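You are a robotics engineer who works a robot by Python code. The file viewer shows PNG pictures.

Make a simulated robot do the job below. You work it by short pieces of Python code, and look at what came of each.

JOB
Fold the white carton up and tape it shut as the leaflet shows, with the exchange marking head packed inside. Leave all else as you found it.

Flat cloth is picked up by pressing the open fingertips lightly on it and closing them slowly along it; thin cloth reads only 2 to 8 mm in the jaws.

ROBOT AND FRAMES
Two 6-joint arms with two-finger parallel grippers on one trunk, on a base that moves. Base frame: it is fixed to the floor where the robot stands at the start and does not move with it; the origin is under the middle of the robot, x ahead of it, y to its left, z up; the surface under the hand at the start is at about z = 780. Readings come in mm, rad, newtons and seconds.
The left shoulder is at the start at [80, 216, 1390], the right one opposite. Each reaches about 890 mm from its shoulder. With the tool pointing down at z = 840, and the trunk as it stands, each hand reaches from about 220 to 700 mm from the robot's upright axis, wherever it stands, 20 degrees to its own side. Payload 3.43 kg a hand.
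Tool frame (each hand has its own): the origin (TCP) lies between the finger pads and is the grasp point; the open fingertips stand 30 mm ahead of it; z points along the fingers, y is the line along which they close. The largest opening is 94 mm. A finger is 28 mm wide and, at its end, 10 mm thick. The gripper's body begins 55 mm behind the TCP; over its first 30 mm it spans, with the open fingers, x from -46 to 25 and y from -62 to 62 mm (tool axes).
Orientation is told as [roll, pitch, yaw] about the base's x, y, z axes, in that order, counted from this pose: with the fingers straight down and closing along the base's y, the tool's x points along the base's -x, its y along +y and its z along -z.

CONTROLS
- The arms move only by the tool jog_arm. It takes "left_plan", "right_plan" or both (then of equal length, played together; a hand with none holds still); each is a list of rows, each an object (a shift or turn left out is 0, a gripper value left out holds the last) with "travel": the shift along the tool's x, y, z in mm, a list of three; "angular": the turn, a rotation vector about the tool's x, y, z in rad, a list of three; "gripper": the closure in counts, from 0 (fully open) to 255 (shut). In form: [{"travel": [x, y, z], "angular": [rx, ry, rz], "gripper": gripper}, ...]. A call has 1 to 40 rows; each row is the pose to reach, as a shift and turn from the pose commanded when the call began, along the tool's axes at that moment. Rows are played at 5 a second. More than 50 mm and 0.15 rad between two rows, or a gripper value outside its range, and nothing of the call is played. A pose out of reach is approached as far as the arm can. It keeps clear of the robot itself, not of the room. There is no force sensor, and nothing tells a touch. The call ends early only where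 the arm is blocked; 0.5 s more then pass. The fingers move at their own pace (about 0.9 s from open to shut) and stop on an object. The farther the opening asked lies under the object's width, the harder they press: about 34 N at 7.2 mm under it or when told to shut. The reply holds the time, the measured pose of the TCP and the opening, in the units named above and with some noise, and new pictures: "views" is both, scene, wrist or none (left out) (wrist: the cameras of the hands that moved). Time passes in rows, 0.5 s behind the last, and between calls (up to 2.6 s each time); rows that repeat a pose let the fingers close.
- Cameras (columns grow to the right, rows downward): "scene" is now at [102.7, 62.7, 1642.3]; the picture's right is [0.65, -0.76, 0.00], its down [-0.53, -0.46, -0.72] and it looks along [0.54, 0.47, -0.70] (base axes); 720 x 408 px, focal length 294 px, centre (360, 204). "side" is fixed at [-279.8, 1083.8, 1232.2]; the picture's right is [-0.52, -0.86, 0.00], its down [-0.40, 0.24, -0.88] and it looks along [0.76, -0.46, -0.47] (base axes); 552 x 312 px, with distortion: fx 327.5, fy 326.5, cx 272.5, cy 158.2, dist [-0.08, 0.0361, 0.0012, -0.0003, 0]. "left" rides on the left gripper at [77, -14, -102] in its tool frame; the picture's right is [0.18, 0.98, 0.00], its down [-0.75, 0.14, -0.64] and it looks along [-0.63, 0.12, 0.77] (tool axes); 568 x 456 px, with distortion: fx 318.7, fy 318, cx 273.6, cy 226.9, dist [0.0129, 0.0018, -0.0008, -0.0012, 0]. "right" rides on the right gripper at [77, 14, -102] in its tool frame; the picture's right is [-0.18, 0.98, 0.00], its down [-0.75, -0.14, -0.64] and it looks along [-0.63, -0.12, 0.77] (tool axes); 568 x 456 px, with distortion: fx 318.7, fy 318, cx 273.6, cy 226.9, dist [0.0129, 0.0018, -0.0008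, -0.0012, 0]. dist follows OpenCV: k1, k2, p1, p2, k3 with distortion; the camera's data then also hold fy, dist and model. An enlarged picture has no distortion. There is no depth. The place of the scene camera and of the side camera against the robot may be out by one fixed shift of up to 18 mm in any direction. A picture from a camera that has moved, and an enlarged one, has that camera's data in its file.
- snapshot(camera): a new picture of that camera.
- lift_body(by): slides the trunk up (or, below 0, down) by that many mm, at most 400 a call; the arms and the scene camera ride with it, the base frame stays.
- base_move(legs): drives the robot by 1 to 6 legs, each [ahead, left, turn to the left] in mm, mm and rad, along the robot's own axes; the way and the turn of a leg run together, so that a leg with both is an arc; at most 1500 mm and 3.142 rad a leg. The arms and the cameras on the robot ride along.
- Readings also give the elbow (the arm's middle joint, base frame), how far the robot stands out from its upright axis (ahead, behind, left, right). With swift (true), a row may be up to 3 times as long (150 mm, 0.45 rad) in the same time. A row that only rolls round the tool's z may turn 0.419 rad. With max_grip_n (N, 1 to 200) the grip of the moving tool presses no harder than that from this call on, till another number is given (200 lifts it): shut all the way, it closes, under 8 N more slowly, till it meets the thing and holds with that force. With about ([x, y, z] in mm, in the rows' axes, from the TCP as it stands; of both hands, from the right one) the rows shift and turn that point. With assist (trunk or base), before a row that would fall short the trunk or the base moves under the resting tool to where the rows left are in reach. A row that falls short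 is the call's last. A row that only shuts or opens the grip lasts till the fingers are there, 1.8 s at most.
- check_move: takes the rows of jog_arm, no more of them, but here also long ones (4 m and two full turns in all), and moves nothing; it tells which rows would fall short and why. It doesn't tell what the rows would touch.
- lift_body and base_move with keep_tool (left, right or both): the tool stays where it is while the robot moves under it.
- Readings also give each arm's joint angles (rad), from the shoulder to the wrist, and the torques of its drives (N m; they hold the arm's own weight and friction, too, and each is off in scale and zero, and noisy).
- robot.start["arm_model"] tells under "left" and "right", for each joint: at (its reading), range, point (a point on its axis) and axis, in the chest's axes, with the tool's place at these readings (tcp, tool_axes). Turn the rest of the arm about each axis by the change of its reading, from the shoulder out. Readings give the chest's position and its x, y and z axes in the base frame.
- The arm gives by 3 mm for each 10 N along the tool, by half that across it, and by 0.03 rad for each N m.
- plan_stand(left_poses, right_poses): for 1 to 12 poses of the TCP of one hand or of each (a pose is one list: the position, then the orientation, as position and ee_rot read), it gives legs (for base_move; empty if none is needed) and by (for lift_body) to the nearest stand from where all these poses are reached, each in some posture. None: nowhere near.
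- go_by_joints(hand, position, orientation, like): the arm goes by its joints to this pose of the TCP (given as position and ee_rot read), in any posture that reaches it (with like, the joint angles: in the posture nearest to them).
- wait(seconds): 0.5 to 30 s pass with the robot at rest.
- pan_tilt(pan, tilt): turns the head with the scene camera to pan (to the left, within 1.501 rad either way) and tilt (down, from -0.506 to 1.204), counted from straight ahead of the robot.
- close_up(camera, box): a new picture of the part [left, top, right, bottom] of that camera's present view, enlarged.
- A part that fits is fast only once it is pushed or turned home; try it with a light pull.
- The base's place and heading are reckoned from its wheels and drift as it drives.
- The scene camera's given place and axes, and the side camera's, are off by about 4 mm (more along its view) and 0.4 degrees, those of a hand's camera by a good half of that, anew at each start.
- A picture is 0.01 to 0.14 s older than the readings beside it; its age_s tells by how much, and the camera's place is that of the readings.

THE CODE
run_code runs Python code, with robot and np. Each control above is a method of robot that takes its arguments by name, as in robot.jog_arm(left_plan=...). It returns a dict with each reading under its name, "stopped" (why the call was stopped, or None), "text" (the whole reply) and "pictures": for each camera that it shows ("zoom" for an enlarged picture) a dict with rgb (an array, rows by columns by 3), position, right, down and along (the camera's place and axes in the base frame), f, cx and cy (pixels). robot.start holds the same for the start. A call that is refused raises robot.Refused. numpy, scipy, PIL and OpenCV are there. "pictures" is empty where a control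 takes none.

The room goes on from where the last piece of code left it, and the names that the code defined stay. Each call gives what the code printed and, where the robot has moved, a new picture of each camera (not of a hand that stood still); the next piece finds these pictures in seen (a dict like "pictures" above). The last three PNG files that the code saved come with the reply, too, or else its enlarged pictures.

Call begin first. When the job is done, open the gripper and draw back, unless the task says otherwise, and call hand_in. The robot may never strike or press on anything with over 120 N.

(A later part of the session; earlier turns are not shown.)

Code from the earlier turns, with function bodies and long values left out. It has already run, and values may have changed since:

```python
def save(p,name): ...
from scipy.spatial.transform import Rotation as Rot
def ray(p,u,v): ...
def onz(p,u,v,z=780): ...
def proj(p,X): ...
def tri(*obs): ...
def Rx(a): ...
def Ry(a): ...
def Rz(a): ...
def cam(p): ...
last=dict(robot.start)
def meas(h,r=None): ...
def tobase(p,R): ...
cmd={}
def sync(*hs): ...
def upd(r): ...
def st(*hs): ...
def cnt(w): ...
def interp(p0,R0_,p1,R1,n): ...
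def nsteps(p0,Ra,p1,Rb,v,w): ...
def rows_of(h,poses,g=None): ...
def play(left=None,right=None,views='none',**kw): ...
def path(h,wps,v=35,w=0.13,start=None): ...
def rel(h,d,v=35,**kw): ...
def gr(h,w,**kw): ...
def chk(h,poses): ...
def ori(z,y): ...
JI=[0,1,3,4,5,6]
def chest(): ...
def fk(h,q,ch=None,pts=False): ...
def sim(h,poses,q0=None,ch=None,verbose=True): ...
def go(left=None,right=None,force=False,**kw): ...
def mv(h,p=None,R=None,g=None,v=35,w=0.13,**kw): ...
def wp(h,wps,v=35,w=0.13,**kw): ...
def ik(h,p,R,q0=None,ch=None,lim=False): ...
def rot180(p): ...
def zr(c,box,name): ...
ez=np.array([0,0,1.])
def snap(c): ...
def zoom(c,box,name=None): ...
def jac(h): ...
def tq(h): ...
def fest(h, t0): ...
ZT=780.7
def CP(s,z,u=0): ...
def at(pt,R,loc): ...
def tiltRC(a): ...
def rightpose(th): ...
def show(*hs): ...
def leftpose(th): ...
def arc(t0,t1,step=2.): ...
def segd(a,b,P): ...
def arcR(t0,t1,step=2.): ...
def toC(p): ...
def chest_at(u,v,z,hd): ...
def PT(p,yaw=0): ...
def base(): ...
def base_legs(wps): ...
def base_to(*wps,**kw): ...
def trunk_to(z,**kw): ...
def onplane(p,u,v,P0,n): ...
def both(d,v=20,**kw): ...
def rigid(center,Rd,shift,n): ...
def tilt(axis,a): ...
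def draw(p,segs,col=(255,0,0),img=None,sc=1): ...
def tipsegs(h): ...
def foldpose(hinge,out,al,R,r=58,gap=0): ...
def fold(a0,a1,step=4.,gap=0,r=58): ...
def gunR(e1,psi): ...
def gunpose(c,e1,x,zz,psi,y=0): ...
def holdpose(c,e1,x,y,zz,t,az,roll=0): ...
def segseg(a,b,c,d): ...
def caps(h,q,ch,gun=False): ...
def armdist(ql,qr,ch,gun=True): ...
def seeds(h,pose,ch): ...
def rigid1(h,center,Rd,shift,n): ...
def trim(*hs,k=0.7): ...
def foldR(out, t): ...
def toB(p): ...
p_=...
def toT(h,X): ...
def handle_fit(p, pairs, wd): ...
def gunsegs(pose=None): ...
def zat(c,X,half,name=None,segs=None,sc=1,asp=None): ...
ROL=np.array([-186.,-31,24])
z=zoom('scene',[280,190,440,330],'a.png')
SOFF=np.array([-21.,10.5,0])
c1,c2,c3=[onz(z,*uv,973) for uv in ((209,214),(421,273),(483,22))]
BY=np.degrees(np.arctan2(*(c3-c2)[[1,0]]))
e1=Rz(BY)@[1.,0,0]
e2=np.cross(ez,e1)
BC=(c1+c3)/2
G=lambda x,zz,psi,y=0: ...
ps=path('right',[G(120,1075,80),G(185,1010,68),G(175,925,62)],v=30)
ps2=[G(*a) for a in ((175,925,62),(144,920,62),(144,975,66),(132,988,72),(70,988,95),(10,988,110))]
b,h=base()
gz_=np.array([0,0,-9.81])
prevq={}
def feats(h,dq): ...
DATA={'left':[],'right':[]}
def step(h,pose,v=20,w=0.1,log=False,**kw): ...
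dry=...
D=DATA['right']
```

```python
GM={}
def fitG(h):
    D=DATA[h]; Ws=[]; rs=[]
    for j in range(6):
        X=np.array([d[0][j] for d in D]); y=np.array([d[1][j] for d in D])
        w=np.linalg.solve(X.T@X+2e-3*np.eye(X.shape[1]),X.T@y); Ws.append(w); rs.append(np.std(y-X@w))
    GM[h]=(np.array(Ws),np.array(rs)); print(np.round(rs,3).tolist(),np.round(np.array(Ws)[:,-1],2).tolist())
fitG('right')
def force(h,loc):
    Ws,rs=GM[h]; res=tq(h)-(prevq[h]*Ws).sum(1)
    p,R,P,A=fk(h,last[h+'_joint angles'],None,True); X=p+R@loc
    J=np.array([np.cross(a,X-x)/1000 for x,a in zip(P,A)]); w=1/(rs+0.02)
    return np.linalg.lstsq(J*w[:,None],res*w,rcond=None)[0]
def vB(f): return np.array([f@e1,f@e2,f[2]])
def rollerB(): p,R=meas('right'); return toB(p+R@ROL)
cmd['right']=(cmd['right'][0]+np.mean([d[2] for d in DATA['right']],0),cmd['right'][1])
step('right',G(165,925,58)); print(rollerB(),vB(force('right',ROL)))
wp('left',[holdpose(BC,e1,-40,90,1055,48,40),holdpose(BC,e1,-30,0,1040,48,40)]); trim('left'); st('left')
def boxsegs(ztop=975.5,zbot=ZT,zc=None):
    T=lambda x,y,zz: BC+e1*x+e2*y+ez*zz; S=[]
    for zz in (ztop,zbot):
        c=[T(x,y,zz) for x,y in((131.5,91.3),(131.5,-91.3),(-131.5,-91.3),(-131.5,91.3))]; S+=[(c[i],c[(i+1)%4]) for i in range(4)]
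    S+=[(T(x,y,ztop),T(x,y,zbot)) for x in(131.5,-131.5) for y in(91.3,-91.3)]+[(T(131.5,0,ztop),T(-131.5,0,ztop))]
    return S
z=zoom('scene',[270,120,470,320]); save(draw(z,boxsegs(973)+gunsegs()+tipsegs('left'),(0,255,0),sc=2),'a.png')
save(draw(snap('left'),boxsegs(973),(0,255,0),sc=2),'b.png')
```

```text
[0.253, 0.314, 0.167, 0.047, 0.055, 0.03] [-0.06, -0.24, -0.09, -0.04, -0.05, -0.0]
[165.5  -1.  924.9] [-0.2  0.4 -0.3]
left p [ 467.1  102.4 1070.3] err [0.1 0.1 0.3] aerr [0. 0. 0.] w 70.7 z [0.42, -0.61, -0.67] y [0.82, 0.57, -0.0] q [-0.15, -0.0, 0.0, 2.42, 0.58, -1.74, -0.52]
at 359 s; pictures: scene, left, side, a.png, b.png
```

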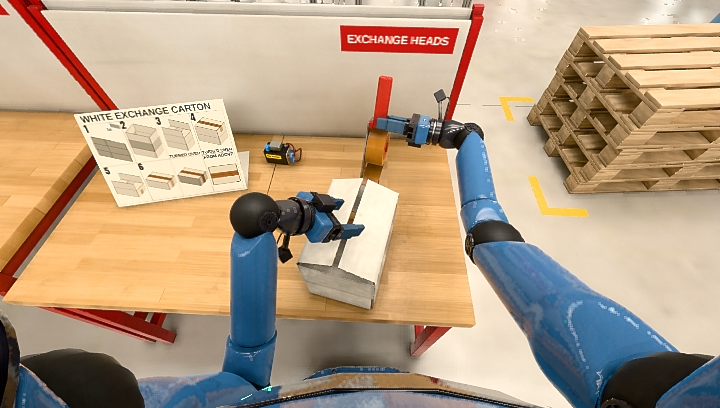

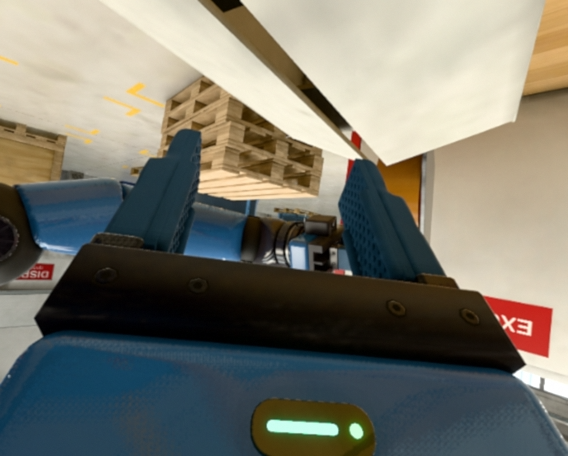

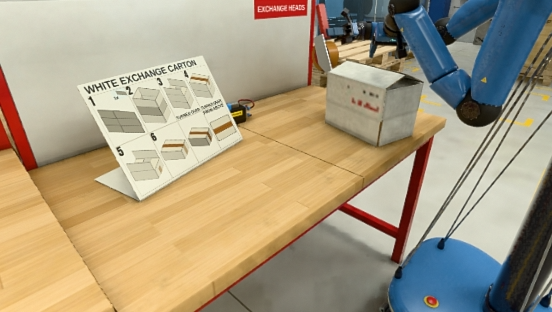

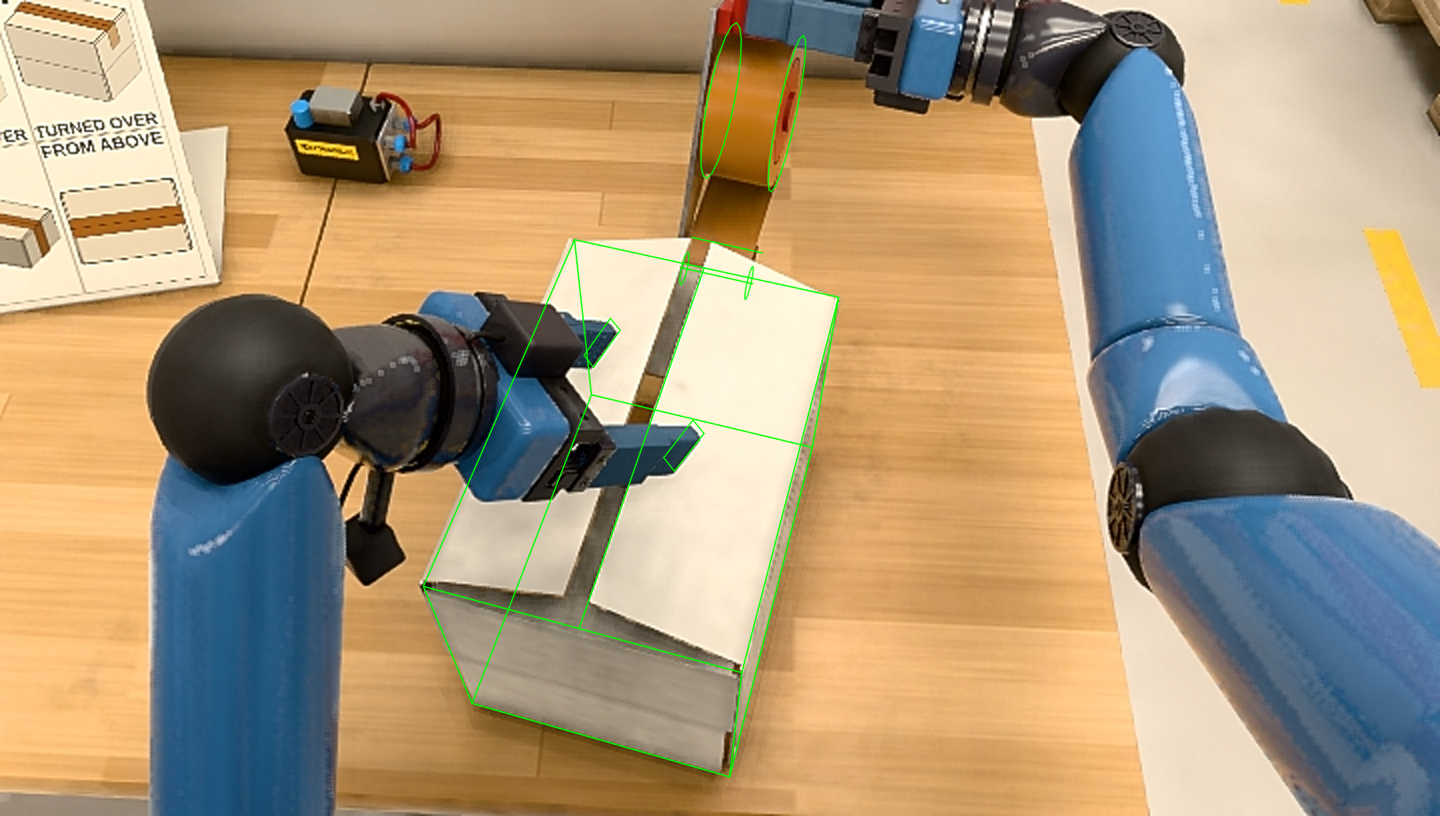

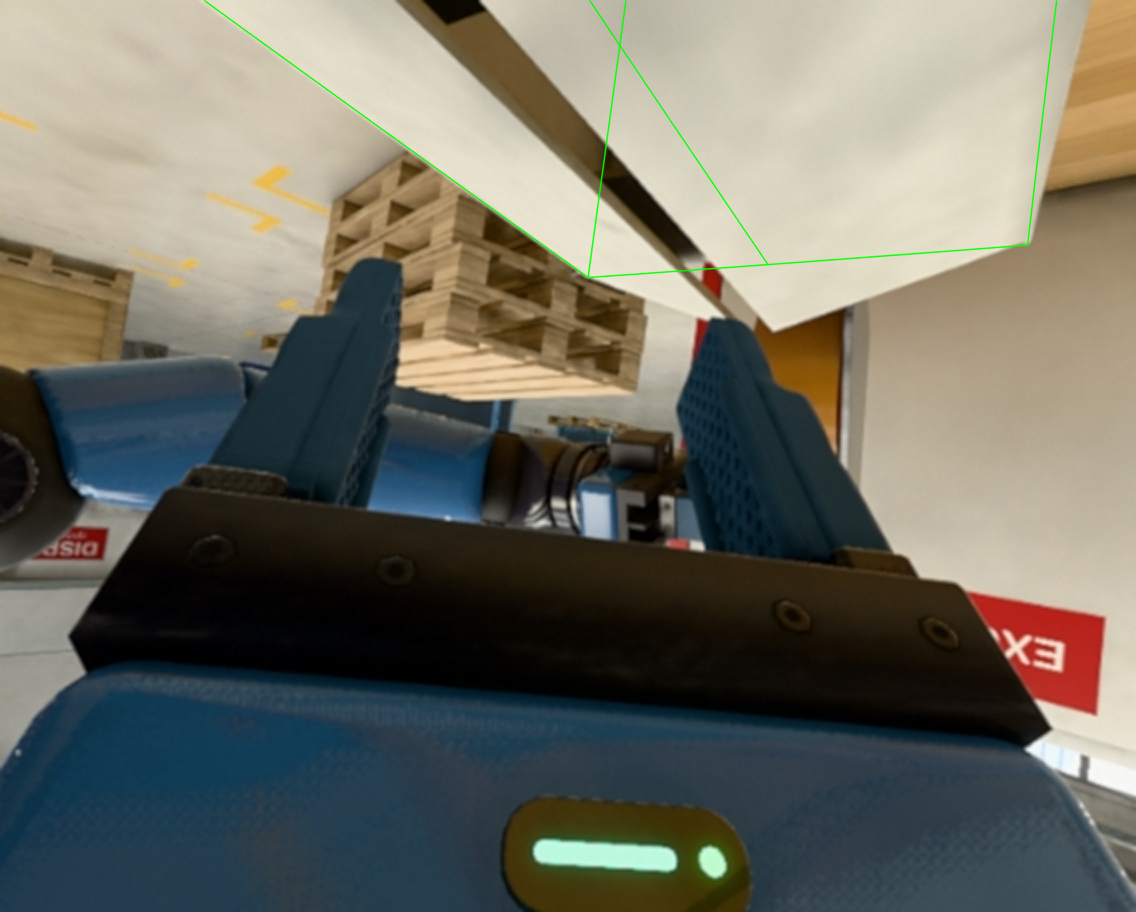

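```python
H1=lambda zz,x=-30: holdpose(BC,e1,x,0,zz,48,40)
def tipB(h='left'): p,R=meas(h); return toB(p+R@[12.5,0,30])
mv('left',*H1(1010),v=10); trim('left'); tl=tq('left')
for zz in (995,985,979,975,973,971):
    mv('left',*H1(zz),v=4); f=fest('left',tl); print(zz,tipB(),vB(f))
    if f[2]<-15: break
z=zoom('scene',[270,120,470,320]); save(draw(z,boxsegs(975)+gunsegs(),(0,255,0),sc=2),'a.png'); zs=zoom('side',[300,20,450,150],'b.png')
```

```text
995 [-30.3  -0.9 996.8] [-0.3  0.  -2.2]
985 [-28.8  -0.5 987.1] [ 1.8 -0.1 -5.9]
979 [-30.2  -1.5 982.3] [-0.1  0.1 -5.3]
975 [-31.   -0.3 977. ] [ 0.3 -0.3 -6. ]
973 [-31.3   0.7 975.1] [ 0.7 -0.4 -7.3]
971 [-29.9  -0.8 975.4] [  4.5  -0.8 -10.3]
at 365 s; pictures: scene, left, side, a.png, b.png
```

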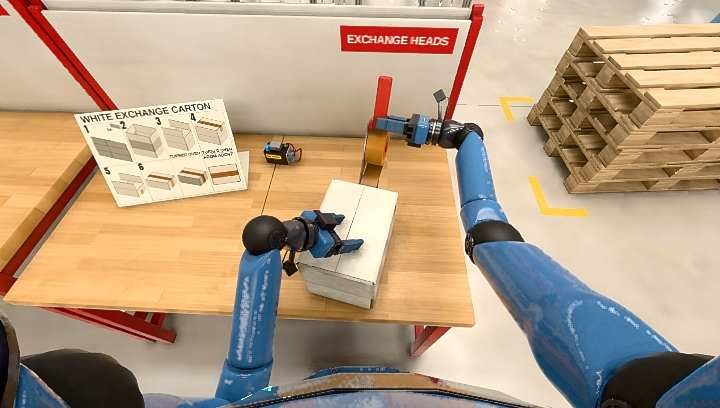

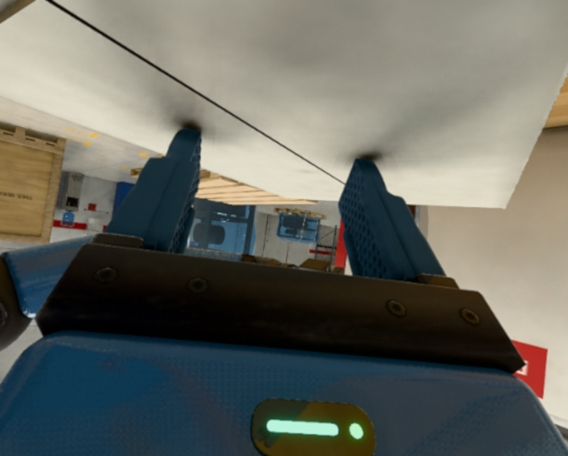

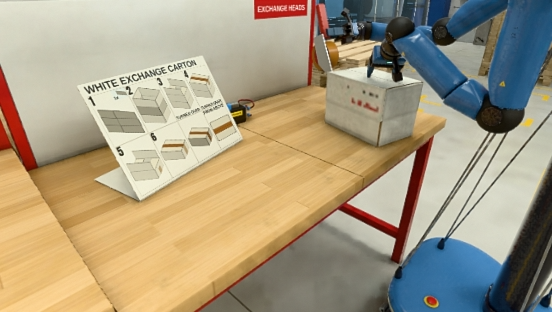

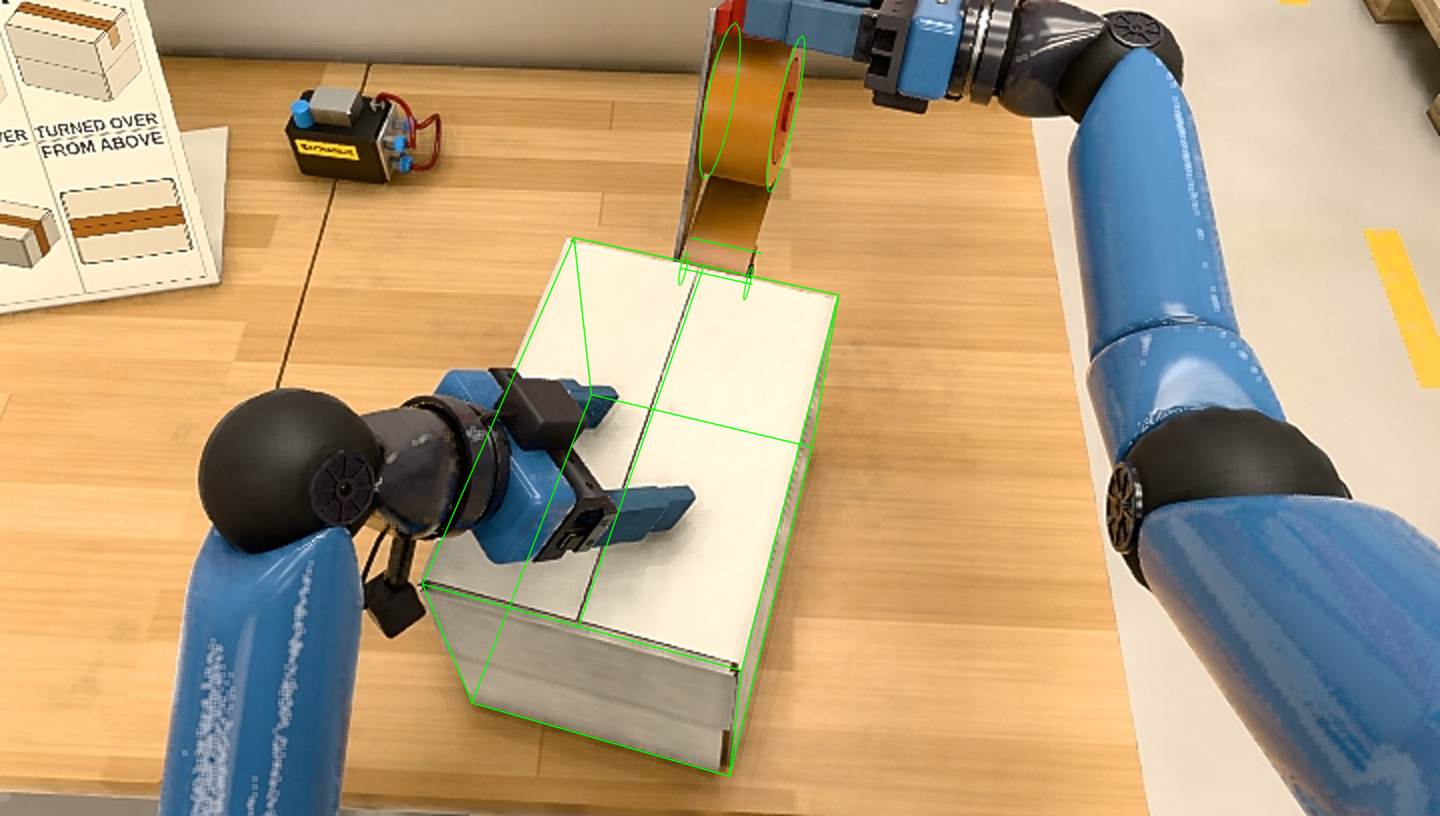

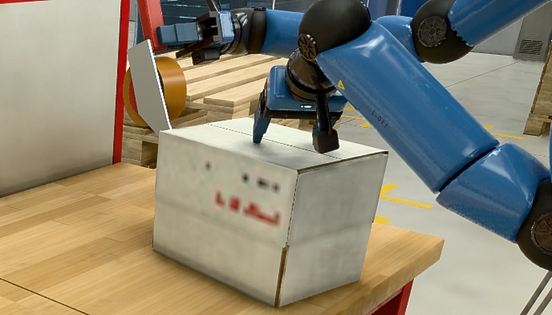

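```python
mv('left',*H1(969.5),v=4); print(tipB(),vB(fest('left',tl)))
def gs(x,zz,psi,v=6,w=0.06,y=0):
    step('right',G(x,zz,psi,y),v=v,w=w); f=vB(force('right',ROL))
    print('cmd',x,zz,psi,'roller',rollerB(),'F',f,'w',last['right_width'],'| left',tipB(),vB(fest('left',tl))); return f
gs(155,922,52)
for x in (149,146,144,142,140,138,136):
    f=gs(x,922,52)
    if f[0]<-4: break
```

```text
[-30.4  -1.  975. ] [  3.8  -0.6 -13.1]
cmd 155 922 52 roller [156.1  -0.6 923. ] F [-0.  -0.2  0.4] w 21.8 | left [-30.1  -0.9 975.1] [  3.7  -1.  -12.5]
cmd 149 922 52 roller [148.1   0.1 922.4] F [-0.3 -0.1  0.2] w 21.8 | left [-30.2  -1.  975.1] [  2.6  -0.4 -11.9]
cmd 146 922 52 roller [146.9  -0.1 921.2] F [-1.6  0.3 -0.2] w 21.8 | left [-30.2  -0.9 975. ] [  5.   -1.4 -13. ]
cmd 144 922 52 roller [148.1  -0.1 921.7] F [-3.   0.3 -0.3] w 21.8 | left [-29.9  -0.9 975. ] [  4.8  -1.4 -13.1]
cmd 142 922 52 roller [146.9   0.1 919.5] F [-4.9  1.1 -1.1] w 21.8 | left [-29.7  -0.9 975. ] [  4.2  -1.  -13.1]
at 370 s; pictures: scene, right, side
```

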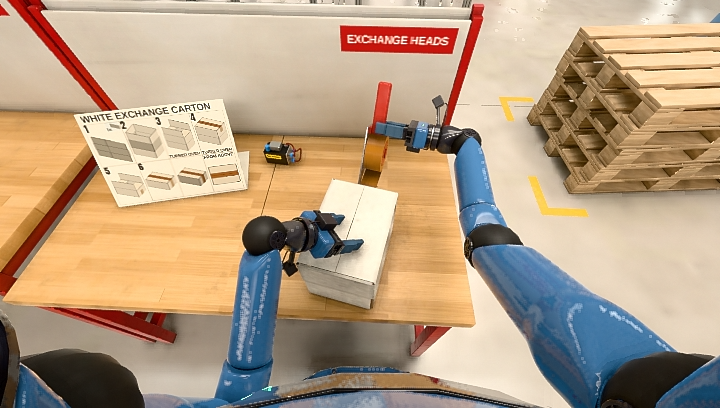

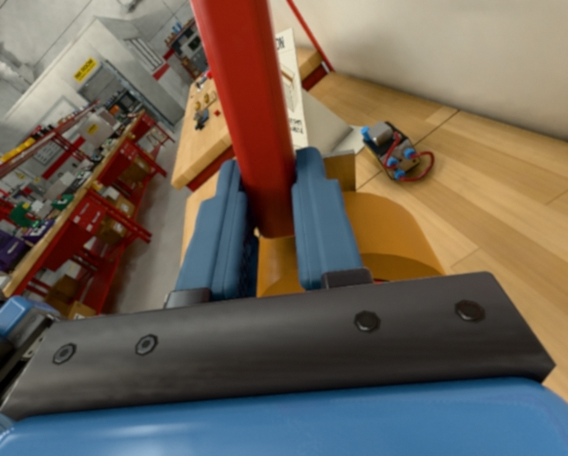

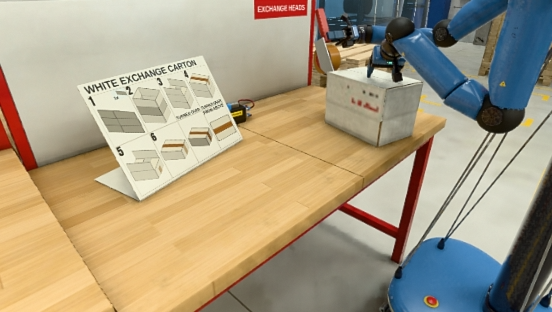

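```python
upd(robot.wait(seconds=1))
for zz in (928,936,946,956):
    f=gs(142,zz,52+(zz-922)*0.15,v=3)
zs=zoom('side',[305,30,385,110],'b.png'); z=zoom('scene',[335,130,415,200],'a.png')
```

```text
cmd 142 928 52.9 roller [146.7   1.  925.9] F [-3.9  0.4 -0.3] w 21.8 | left [-29.9  -1.  975. ] [  3.5  -0.5 -12.5]
cmd 142 936 54.1 roller [146.3   1.3 936.9] F [-4.6  0.9 -0.2] w 21.8 | left [-29.8  -1.  975. ] [  5.   -1.6 -13.7]
cmd 142 946 55.6 roller [146.5   0.6 944.6] F [-4.   0.4 -0.4] w 21.8 | left [-29.7  -1.  975.1] [  5.2  -1.4 -13.6]
cmd 142 956 57.1 roller [146.2   0.8 954.9] F [-3.6  0.4 -0.1] w 21.8 | left [-29.7  -1.  975.1] [  3.9  -0.8 -12.3]
at 376 s; pictures: scene, right, side, b.png, a.png
```

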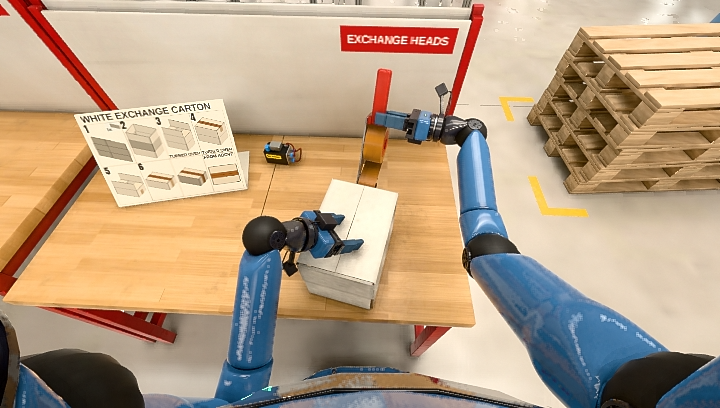

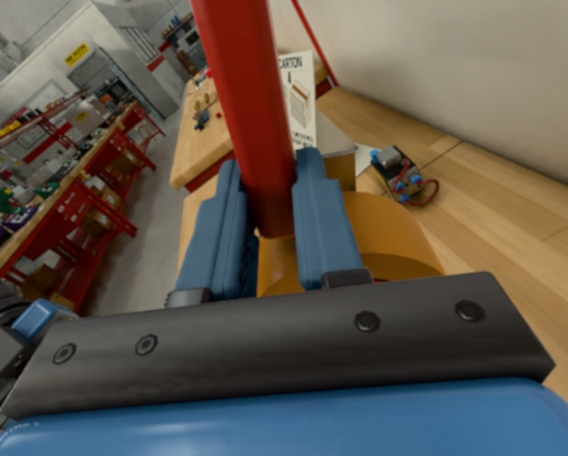

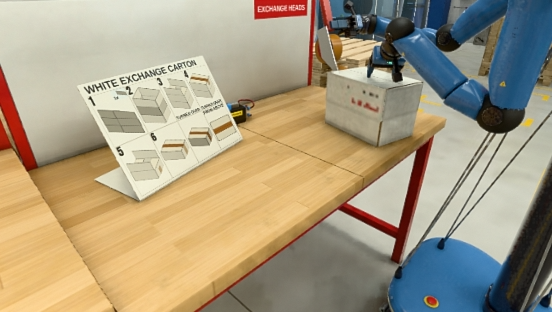

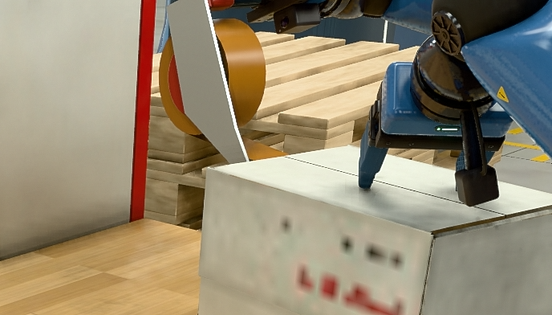

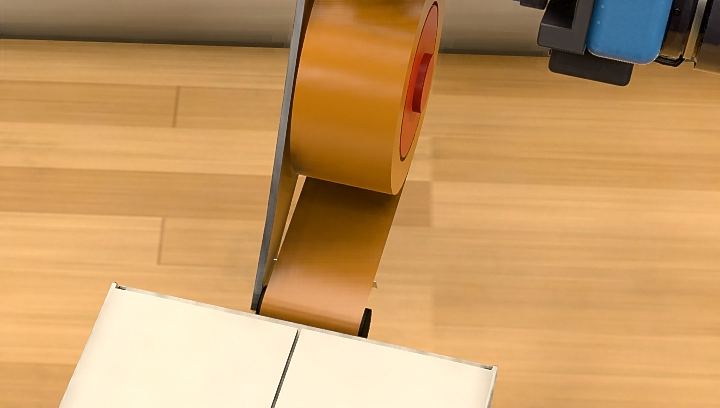

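```python
def corner(a,xc,zc,r,pen): 
    t=np.radians(a); return xc+(r-pen)*np.cos(t), zc+(r-pen)*np.sin(t)
gs(142,966,60,v=3); gs(142,972,62,v=3)
for a,psi in ((20,72),(40,86),(60,102)):
    x,zz=corner(a,132.5,973.5,14,4); gs(round(x,1),round(zz,1),psi,v=3,w=0.05)
zs=zoom('side',[315,35,375,95],'b.png'); z=zoom('scene',[335,130,415,200],'a.png')
```

```text
cmd 142 966 60 roller [146.9  -0.2 963.9] F [-3.8 -0.   0.3] w 21.8 | left [-29.7  -1.  975.1] [  3.4  -1.  -12. ]
cmd 142 972 62 roller [145.4  -0.6 971.6] F [-3.   0.9 -1.8] w 21.8 | left [-29.8  -1.  975.1] [  4.3  -1.4 -12.8]
cmd 141.9 976.9 72 roller [141.1   0.2 977.6] F [-0.2  0.3 -0.5] w 21.8 | left [-30.2  -1.  975.1] [  3.4  -0.4 -12.1]
cmd 140.2 979.9 86 roller [140.   -0.4 978. ] F [ 0.2  0.3 -1. ] w 21.8 | left [-30.3  -1.  975.1] [  3.6  -1.2 -12.3]
cmd 137.5 982.2 102 roller [138.4   0.1 982.9] F [-0.   0.1  0. ] w 21.8 | left [-30.3  -1.  975.1] [  4.   -0.8 -12.4]
at 389 s; pictures: scene, right, side, b.png, a.png
```

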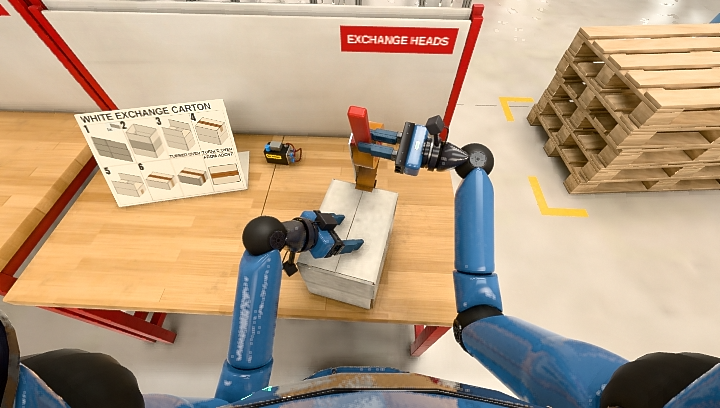

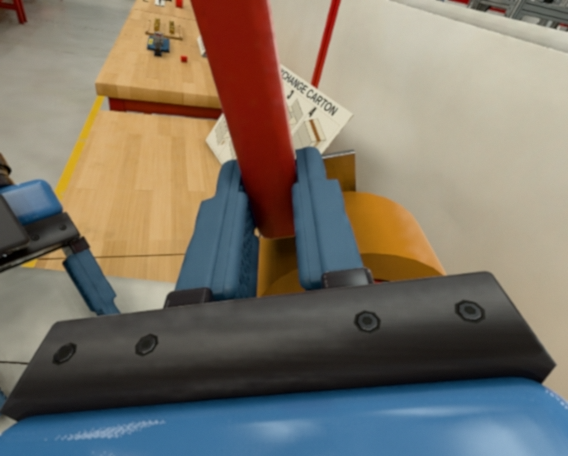

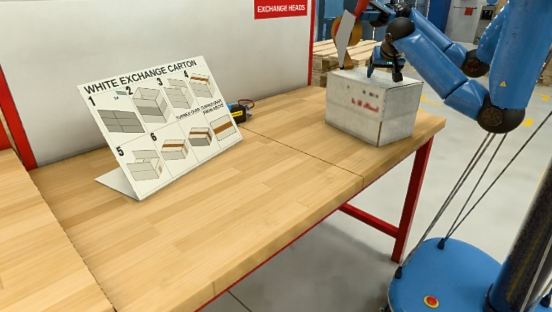

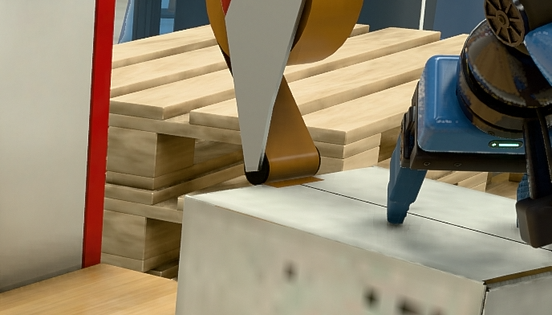

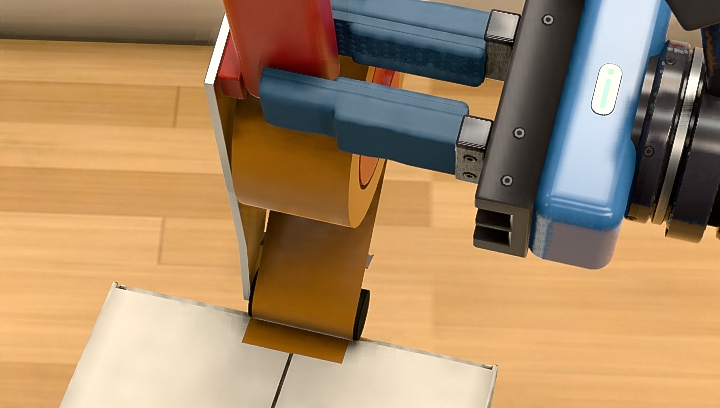

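```python
gs(133,983,112,v=3,w=0.05)
for x in (129,124,116):
    f=gs(x,984,120,v=3,w=0.05)
zs=zoom('side',[315,35,375,95],'b.png'); z=zoom('scene',[320,130,410,220],'a.png')
```

```text
cmd 133 983 112 roller [132.6   0.8 983.2] F [-0.3  0.4 -2.4] w 21.8 | left [-30.8  -0.  973.1] [  4.1  -0.8 -12.3]
cmd 129 984 120 roller [127.7   0.5 985.3] F [ 1.4  1.7 -5.2] w 21.8 | left [-30.9  -0.  973.1] [  4.   -1.4 -11.9]
cmd 124 984 120 roller [125.3   0.6 985. ] F [-0.5  0.1 -4. ] w 21.8 | left [-30.9  -0.  973. ] [  4.1  -0.8 -11.6]
cmd 116 984 120 roller [116.2   0.5 984.9] F [-0.4 -0.  -3.6] w 21.8 | left [-31.  -0. 973.] [  3.3  -1.2 -11.4]
at 397 s; pictures: scene, right, side, b.png, a.png
```

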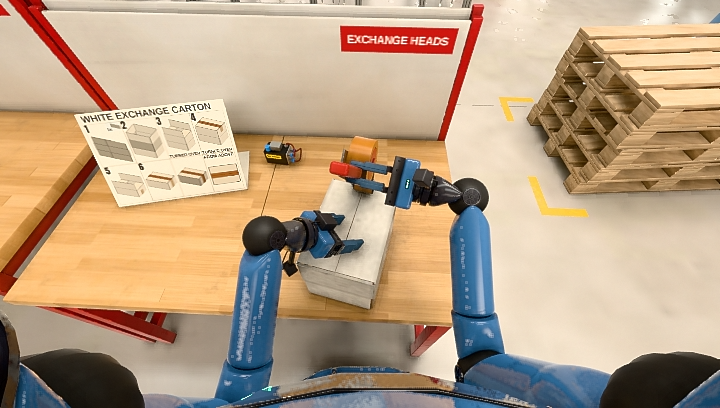

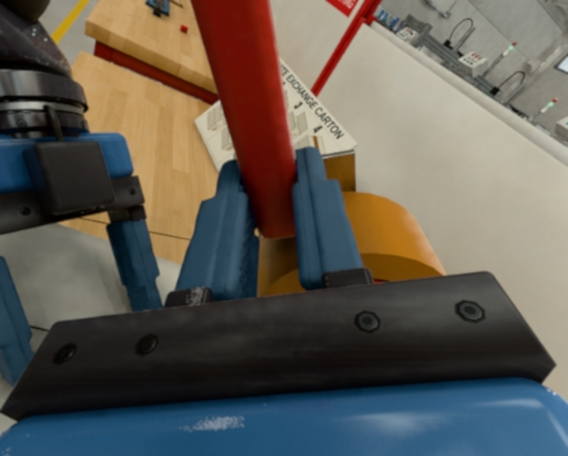

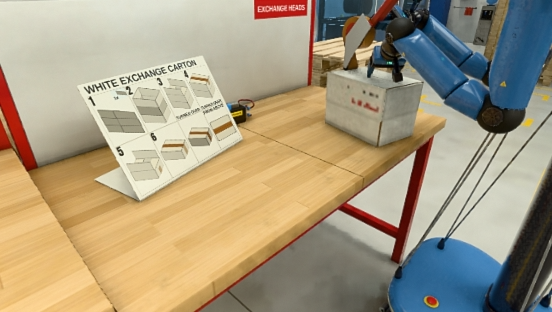

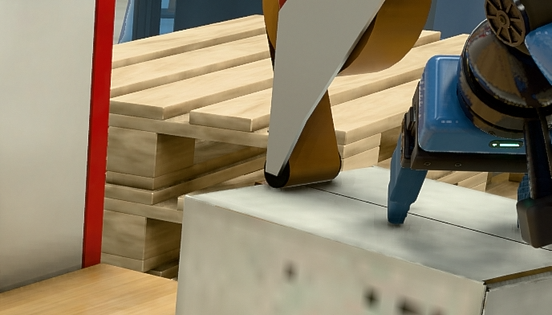

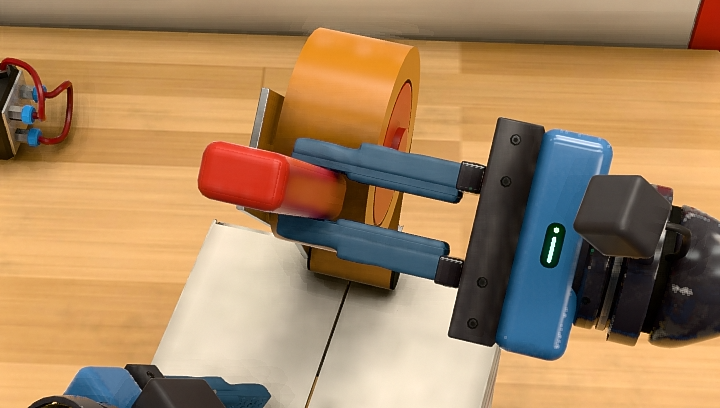

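```python
for x,psi in ((100,120),(84,118),(68,115),(52,112)):
    f=gs(x,983.3,psi,v=4,w=0.05)
zs=zoom('side',[315,35,375,95],'b.png'); z=zoom('scene',[320,140,410,230],'a.png')
```

```text
cmd 100 983.3 120 roller [101.6   0.1 984.7] F [-0.3  0.5 -5.6] w 21.8 | left [-31.  -0. 973.] [  3.4  -1.  -11.4]
cmd 84 983.3 118 roller [ 84.7   0.7 984.6] F [-0.8 -0.2 -5. ] w 21.8 | left [-31.1  -0.  973. ] [  3.2  -0.6 -11.2]
cmd 68 983.3 115 roller [ 69.1   0.4 984.8] F [-0.3  0.7 -6.2] w 21.8 | left [-31.1  -0.1 973. ] [  4.3  -0.8 -11.8]
cmd 52 983.3 112 roller [ 51.2   0.  985.3] F [-0.3 -0.7 -5.5] w 21.8 | left [-31.1  -0.  973. ] [  3.   -0.1 -11.1]
at 401 s; pictures: scene, right, side, b.png, a.png
```

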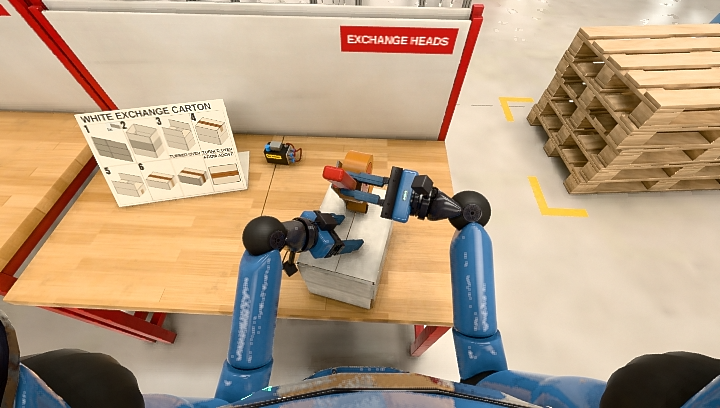

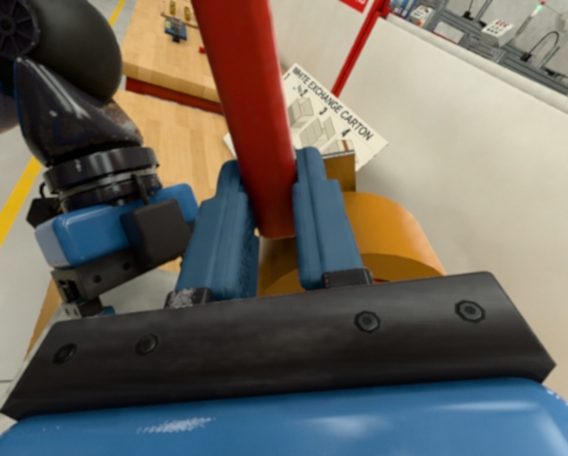

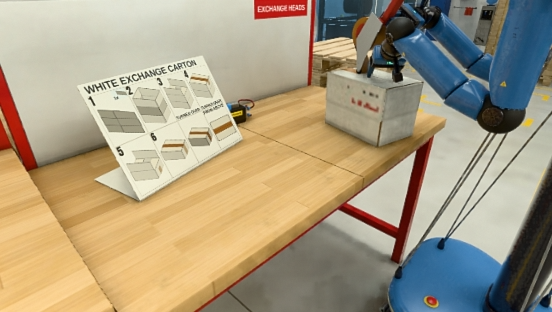

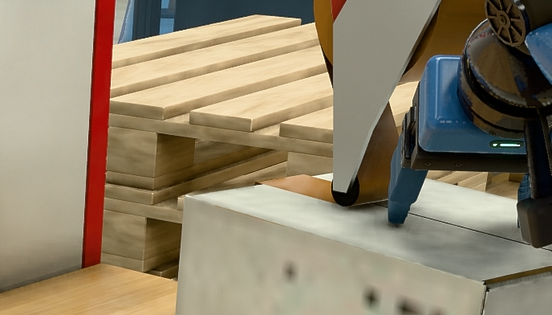

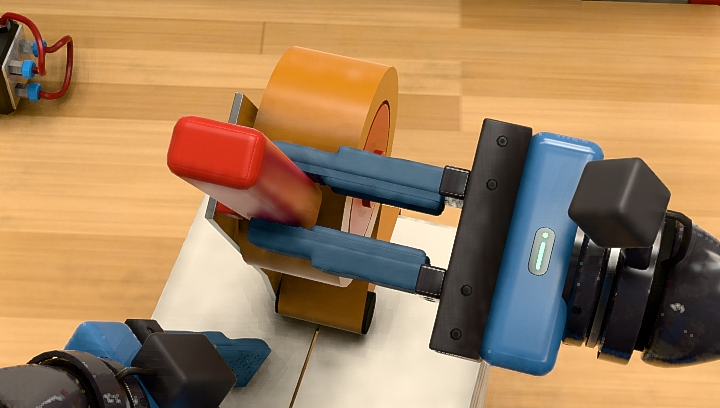

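```python
pl=path('left',[H1(985),H1(985,-92),H1(969,-92)],v=10); m,ql=sim('left',pl); print(chk('left',pl))
pr=path('right',[G(-15,983.3,105)],v=10); m,qr=sim('right',pr); print(armdist(ql[-1],qr[-1],chest()))
for zz in (974,978,984):
    mv('left',*H1(zz),v=2); print(zz,tipB(),vB(fest('left',tl)),rollerB(),vB(force('right',ROL)))
zs=zoom('side',[315,35,425,150],'b.png')
```

```text
left sim: n 11 margin 0.10 at (8, 3) err 0.000 jump 0.03 elbow zmin 993 q_end [-0.11, -0.31, 0.0, 2.43, 0.6, -1.51, -0.7]
every row is in reach
right sim: n 5 margin 0.23 at (4, 3) err 0.000 jump 0.03 elbow zmin 993 q_end [-0.15, -0.08, 0.0, 2.34, 1.29, -1.24, 1.88]
26.001172688894883
974 [-31.3   0.3 973.2] [-1.2 -0.7 -0.1] [ 51.4   0.3 985.3] [ 1.   0.7 -7.1]
978 [-31.9  -1.  978.7] [-1.5  0.3  1. ] [ 51.5   0.3 985.4] [ 1.1  0.7 -7.4]
984 [-32.   -0.9 984.2] [-0.3 -0.2 -0.1] [ 51.4   0.3 985.3] [ 1.2  0.7 -7.7]
at 403 s; pictures: scene, left, side, b.png
```

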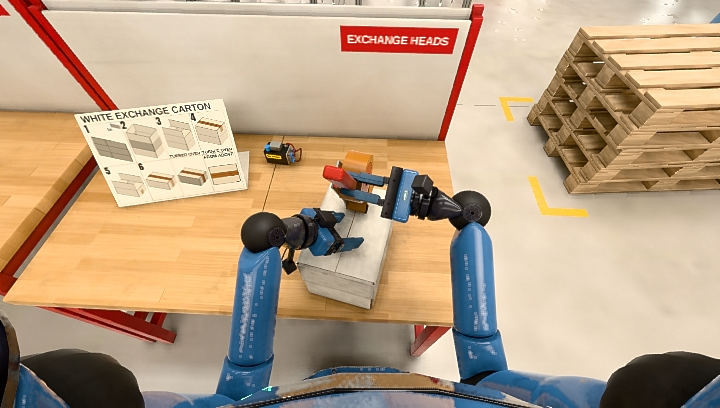

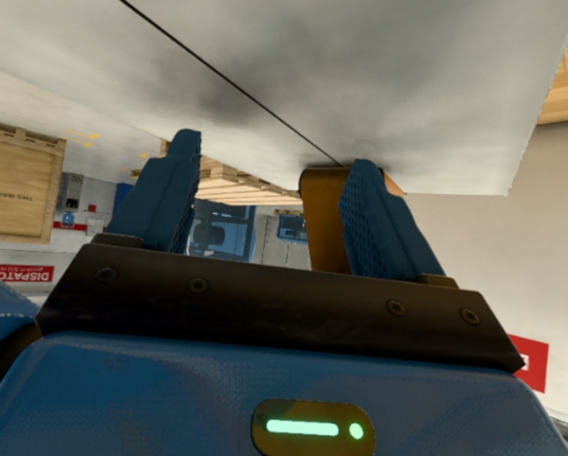

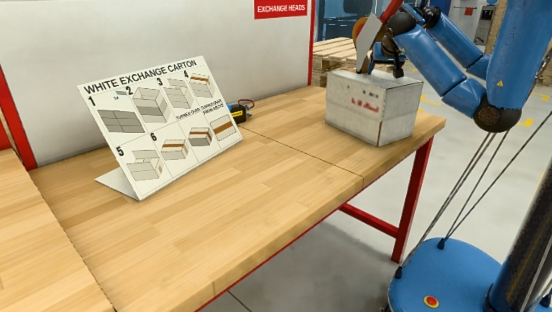

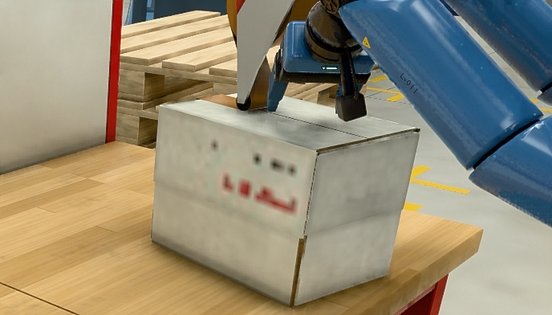

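```python
mv('left',*H1(984,-90),v=12); tl=tq('left')
mv('left',*H1(975,-90),v=4); mv('left',*H1(970.5,-90),v=2); print(tipB(),vB(fest('left',tl)))
for x,psi in ((36,112),(20,111),(4,110),(-12,108)):
    f=gs(x,983.5,psi,v=4,w=0.05)
zs=zoom('side',[315,35,425,150],'b.png'); z=zoom('scene',[290,150,420,310],'a.png')
```

```text
[-90.9  -0.6 974.1] [  4.   -0.6 -10.6]
cmd 36 983.5 112 roller [ 36.5  -0.  983.2] F [-0.5  0.1 -5.9] w 21.8 | left [-91.   -0.7 974. ] [ 2.3 -0.4 -8.7]
cmd 20 983.5 111 roller [ 20.6   0.7 984.7] F [-0.8 -0.1 -5.6] w 21.8 | left [-91.   -0.7 974. ] [ 3.6 -1.2 -9.1]
cmd 4 983.5 110 roller [  3.7   0.9 983.9] F [ 0.1  0.6 -5.9] w 21.8 | left [-91.   -0.7 974. ] [ 3.4 -1.  -9.5]
cmd -12 983.5 108 roller [-12.8   0.5 984.1] F [-0.6 -1.7 -4.8] w 21.8 | left [-91.   -0.7 974. ] [ 4.  -1.2 -9.8]
at 411 s; pictures: scene, right, left, side, b.png, a.png
```

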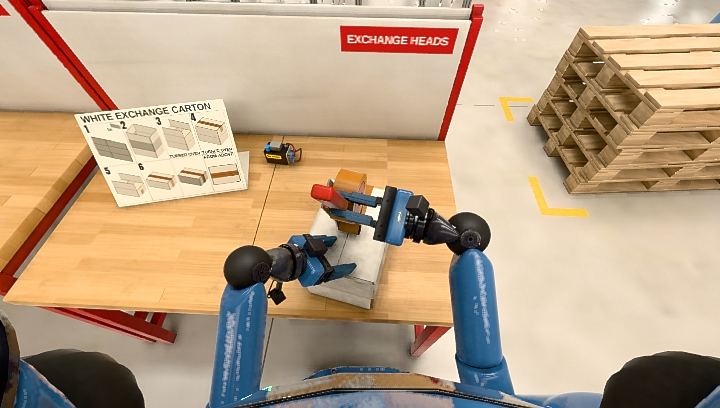

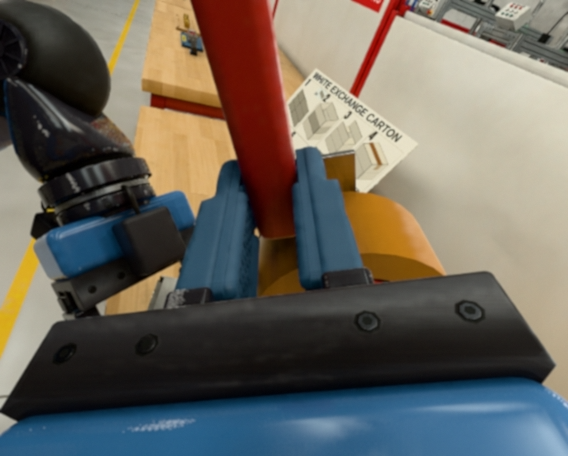

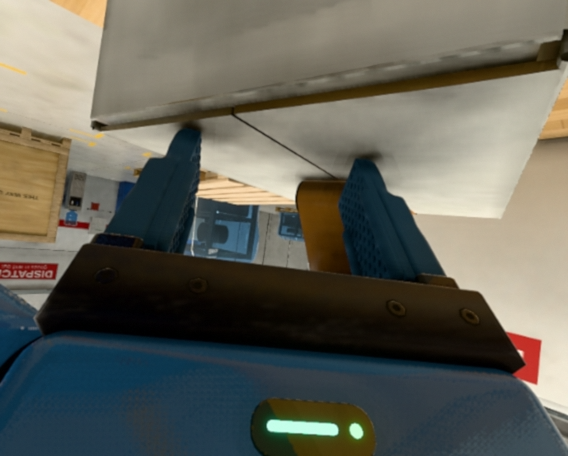

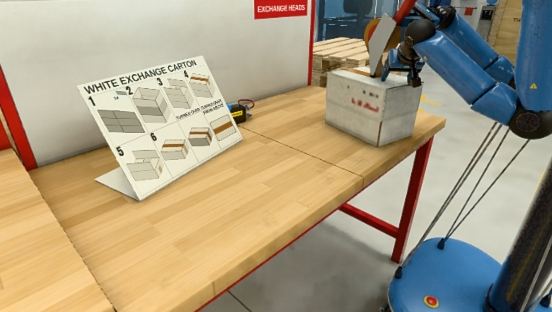

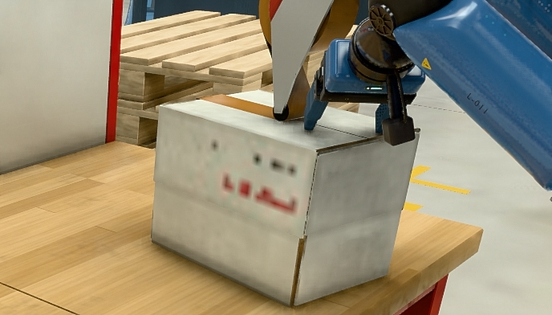

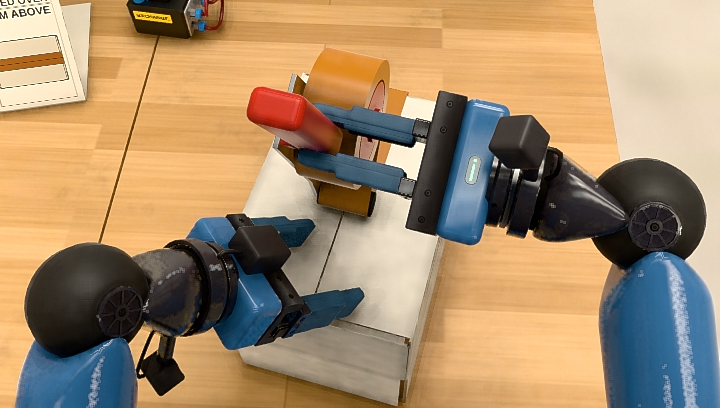

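```python
mv('left',*H1(990,-90),v=4)
LK=holdpose(BC,e1,190,150,960,35,115)
pl=path('left',[H1(1015,-95),holdpose(BC,e1,-60,150,1020,45,60),holdpose(BC,e1,90,170,1000,40,90),LK],v=25); m,ql=sim('left',pl); print(chk('left',pl))
print(min(armdist(q,last['right_joint angles'],chest()) for q in ql))
if m>0.02:
    go(left=pl); trim('left'); print(rollerB(),vB(force('right',ROL)))
    zat('left',BC+e1*133+ez*940,110,'a.png')
```

```text
left sim: n 21 margin -0.15 at (12, 5) err 0.155 jump 0.50 elbow zmin 994 q_end [0.0, 1.3, 0.0, 0.0, 0.42, -1.71, -2.33]
left hand would fall short: row 7, 8, 9, 10, 11, 12, 13, 14, 15, 16, 17, 18, 19, 20, 21 (row 7: joint 5 at its end (1 is at the shoulder); short by 6.0 mm and 0.017 rad; no clear posture reaches the last pose from here; it does with the base 200.0 mm ahead and 0.0 to the left and the trunk moved by 150.0; it does with the tool turned by [0.192, -0.436, 0.209] rad about the base axes; with assist the robot looks for a place from which the rows are in reach)
25.217712441625835
at 412 s; pictures: scene, left, side
```

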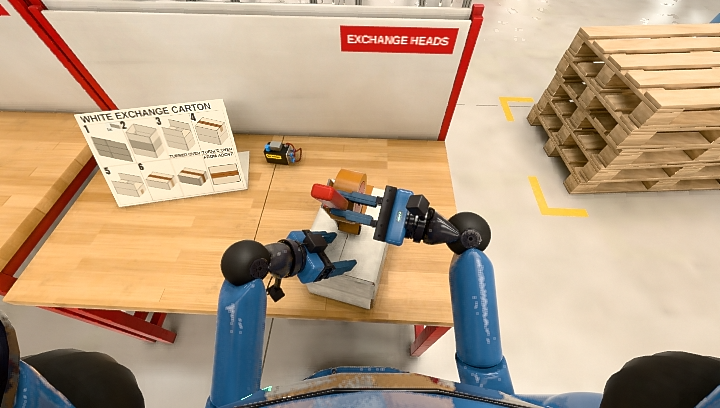

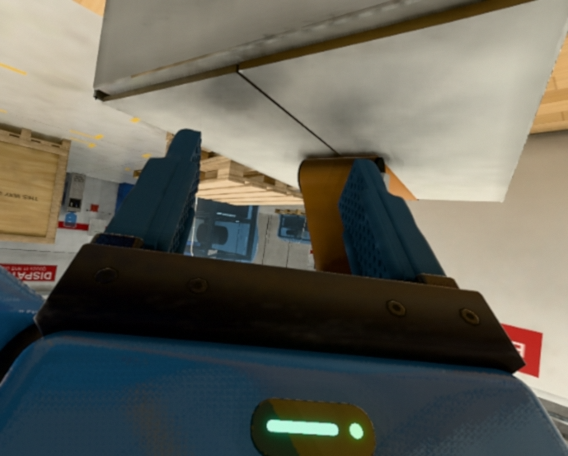

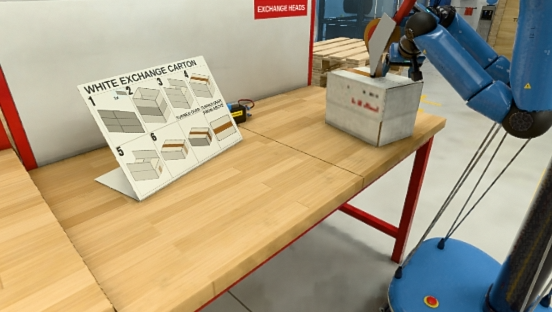

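```python
pl=path('left',[H1(1005,-95),holdpose(BC,e1,-70,110,1010,52,50),holdpose(BC,e1,-20,140,1000,58,78)],v=25); m,ql=sim('left',pl); print(chk('left',pl))
go(left=pl); trim('left'); print(rollerB(),vB(force('right',ROL)))
p_=zat('left',BC+e1*10+ez*985,80); save(rot180(p_),'a.png')
```

```text
left sim: n 10 margin -0.12 at (9, 5) err 0.000 jump 0.15 elbow zmin 994 q_end [0.33, 0.33, 0.0, 1.71, 1.17, -2.13, -1.34]
left hand would fall short: row 9, 10 (row 9: joint 5 at its end (1 is at the shoulder); short by 16.0 mm and 0.122 rad; the last pose is in reach with the trunk moved by 100.0 mm; with assist the robot looks for a place from which the rows are in reach)
left sim: n 10 margin -0.12 at (9, 5) err 0.000 jump 0.15 elbow zmin 994 q_end [0.33, 0.33, 0.0, 1.71, 1.17, -2.13, -1.34]
Traceback (most recent call last):
  File "code83", line 3, in <module>
    go(left=pl); trim('left'); print(rollerB(),vB(force('right',ROL)))
    ~~^^^^^^^^^
  File "code8", line 9, in go
    sim(h,ps); raise RuntimeError('not reachable '+h)
               ^^^^^^^^^^^^^^^^^^^^^^^^^^^^^^^^^^^^^^
RuntimeError: not reachable left
at 412 s; pictures: scene, side
```

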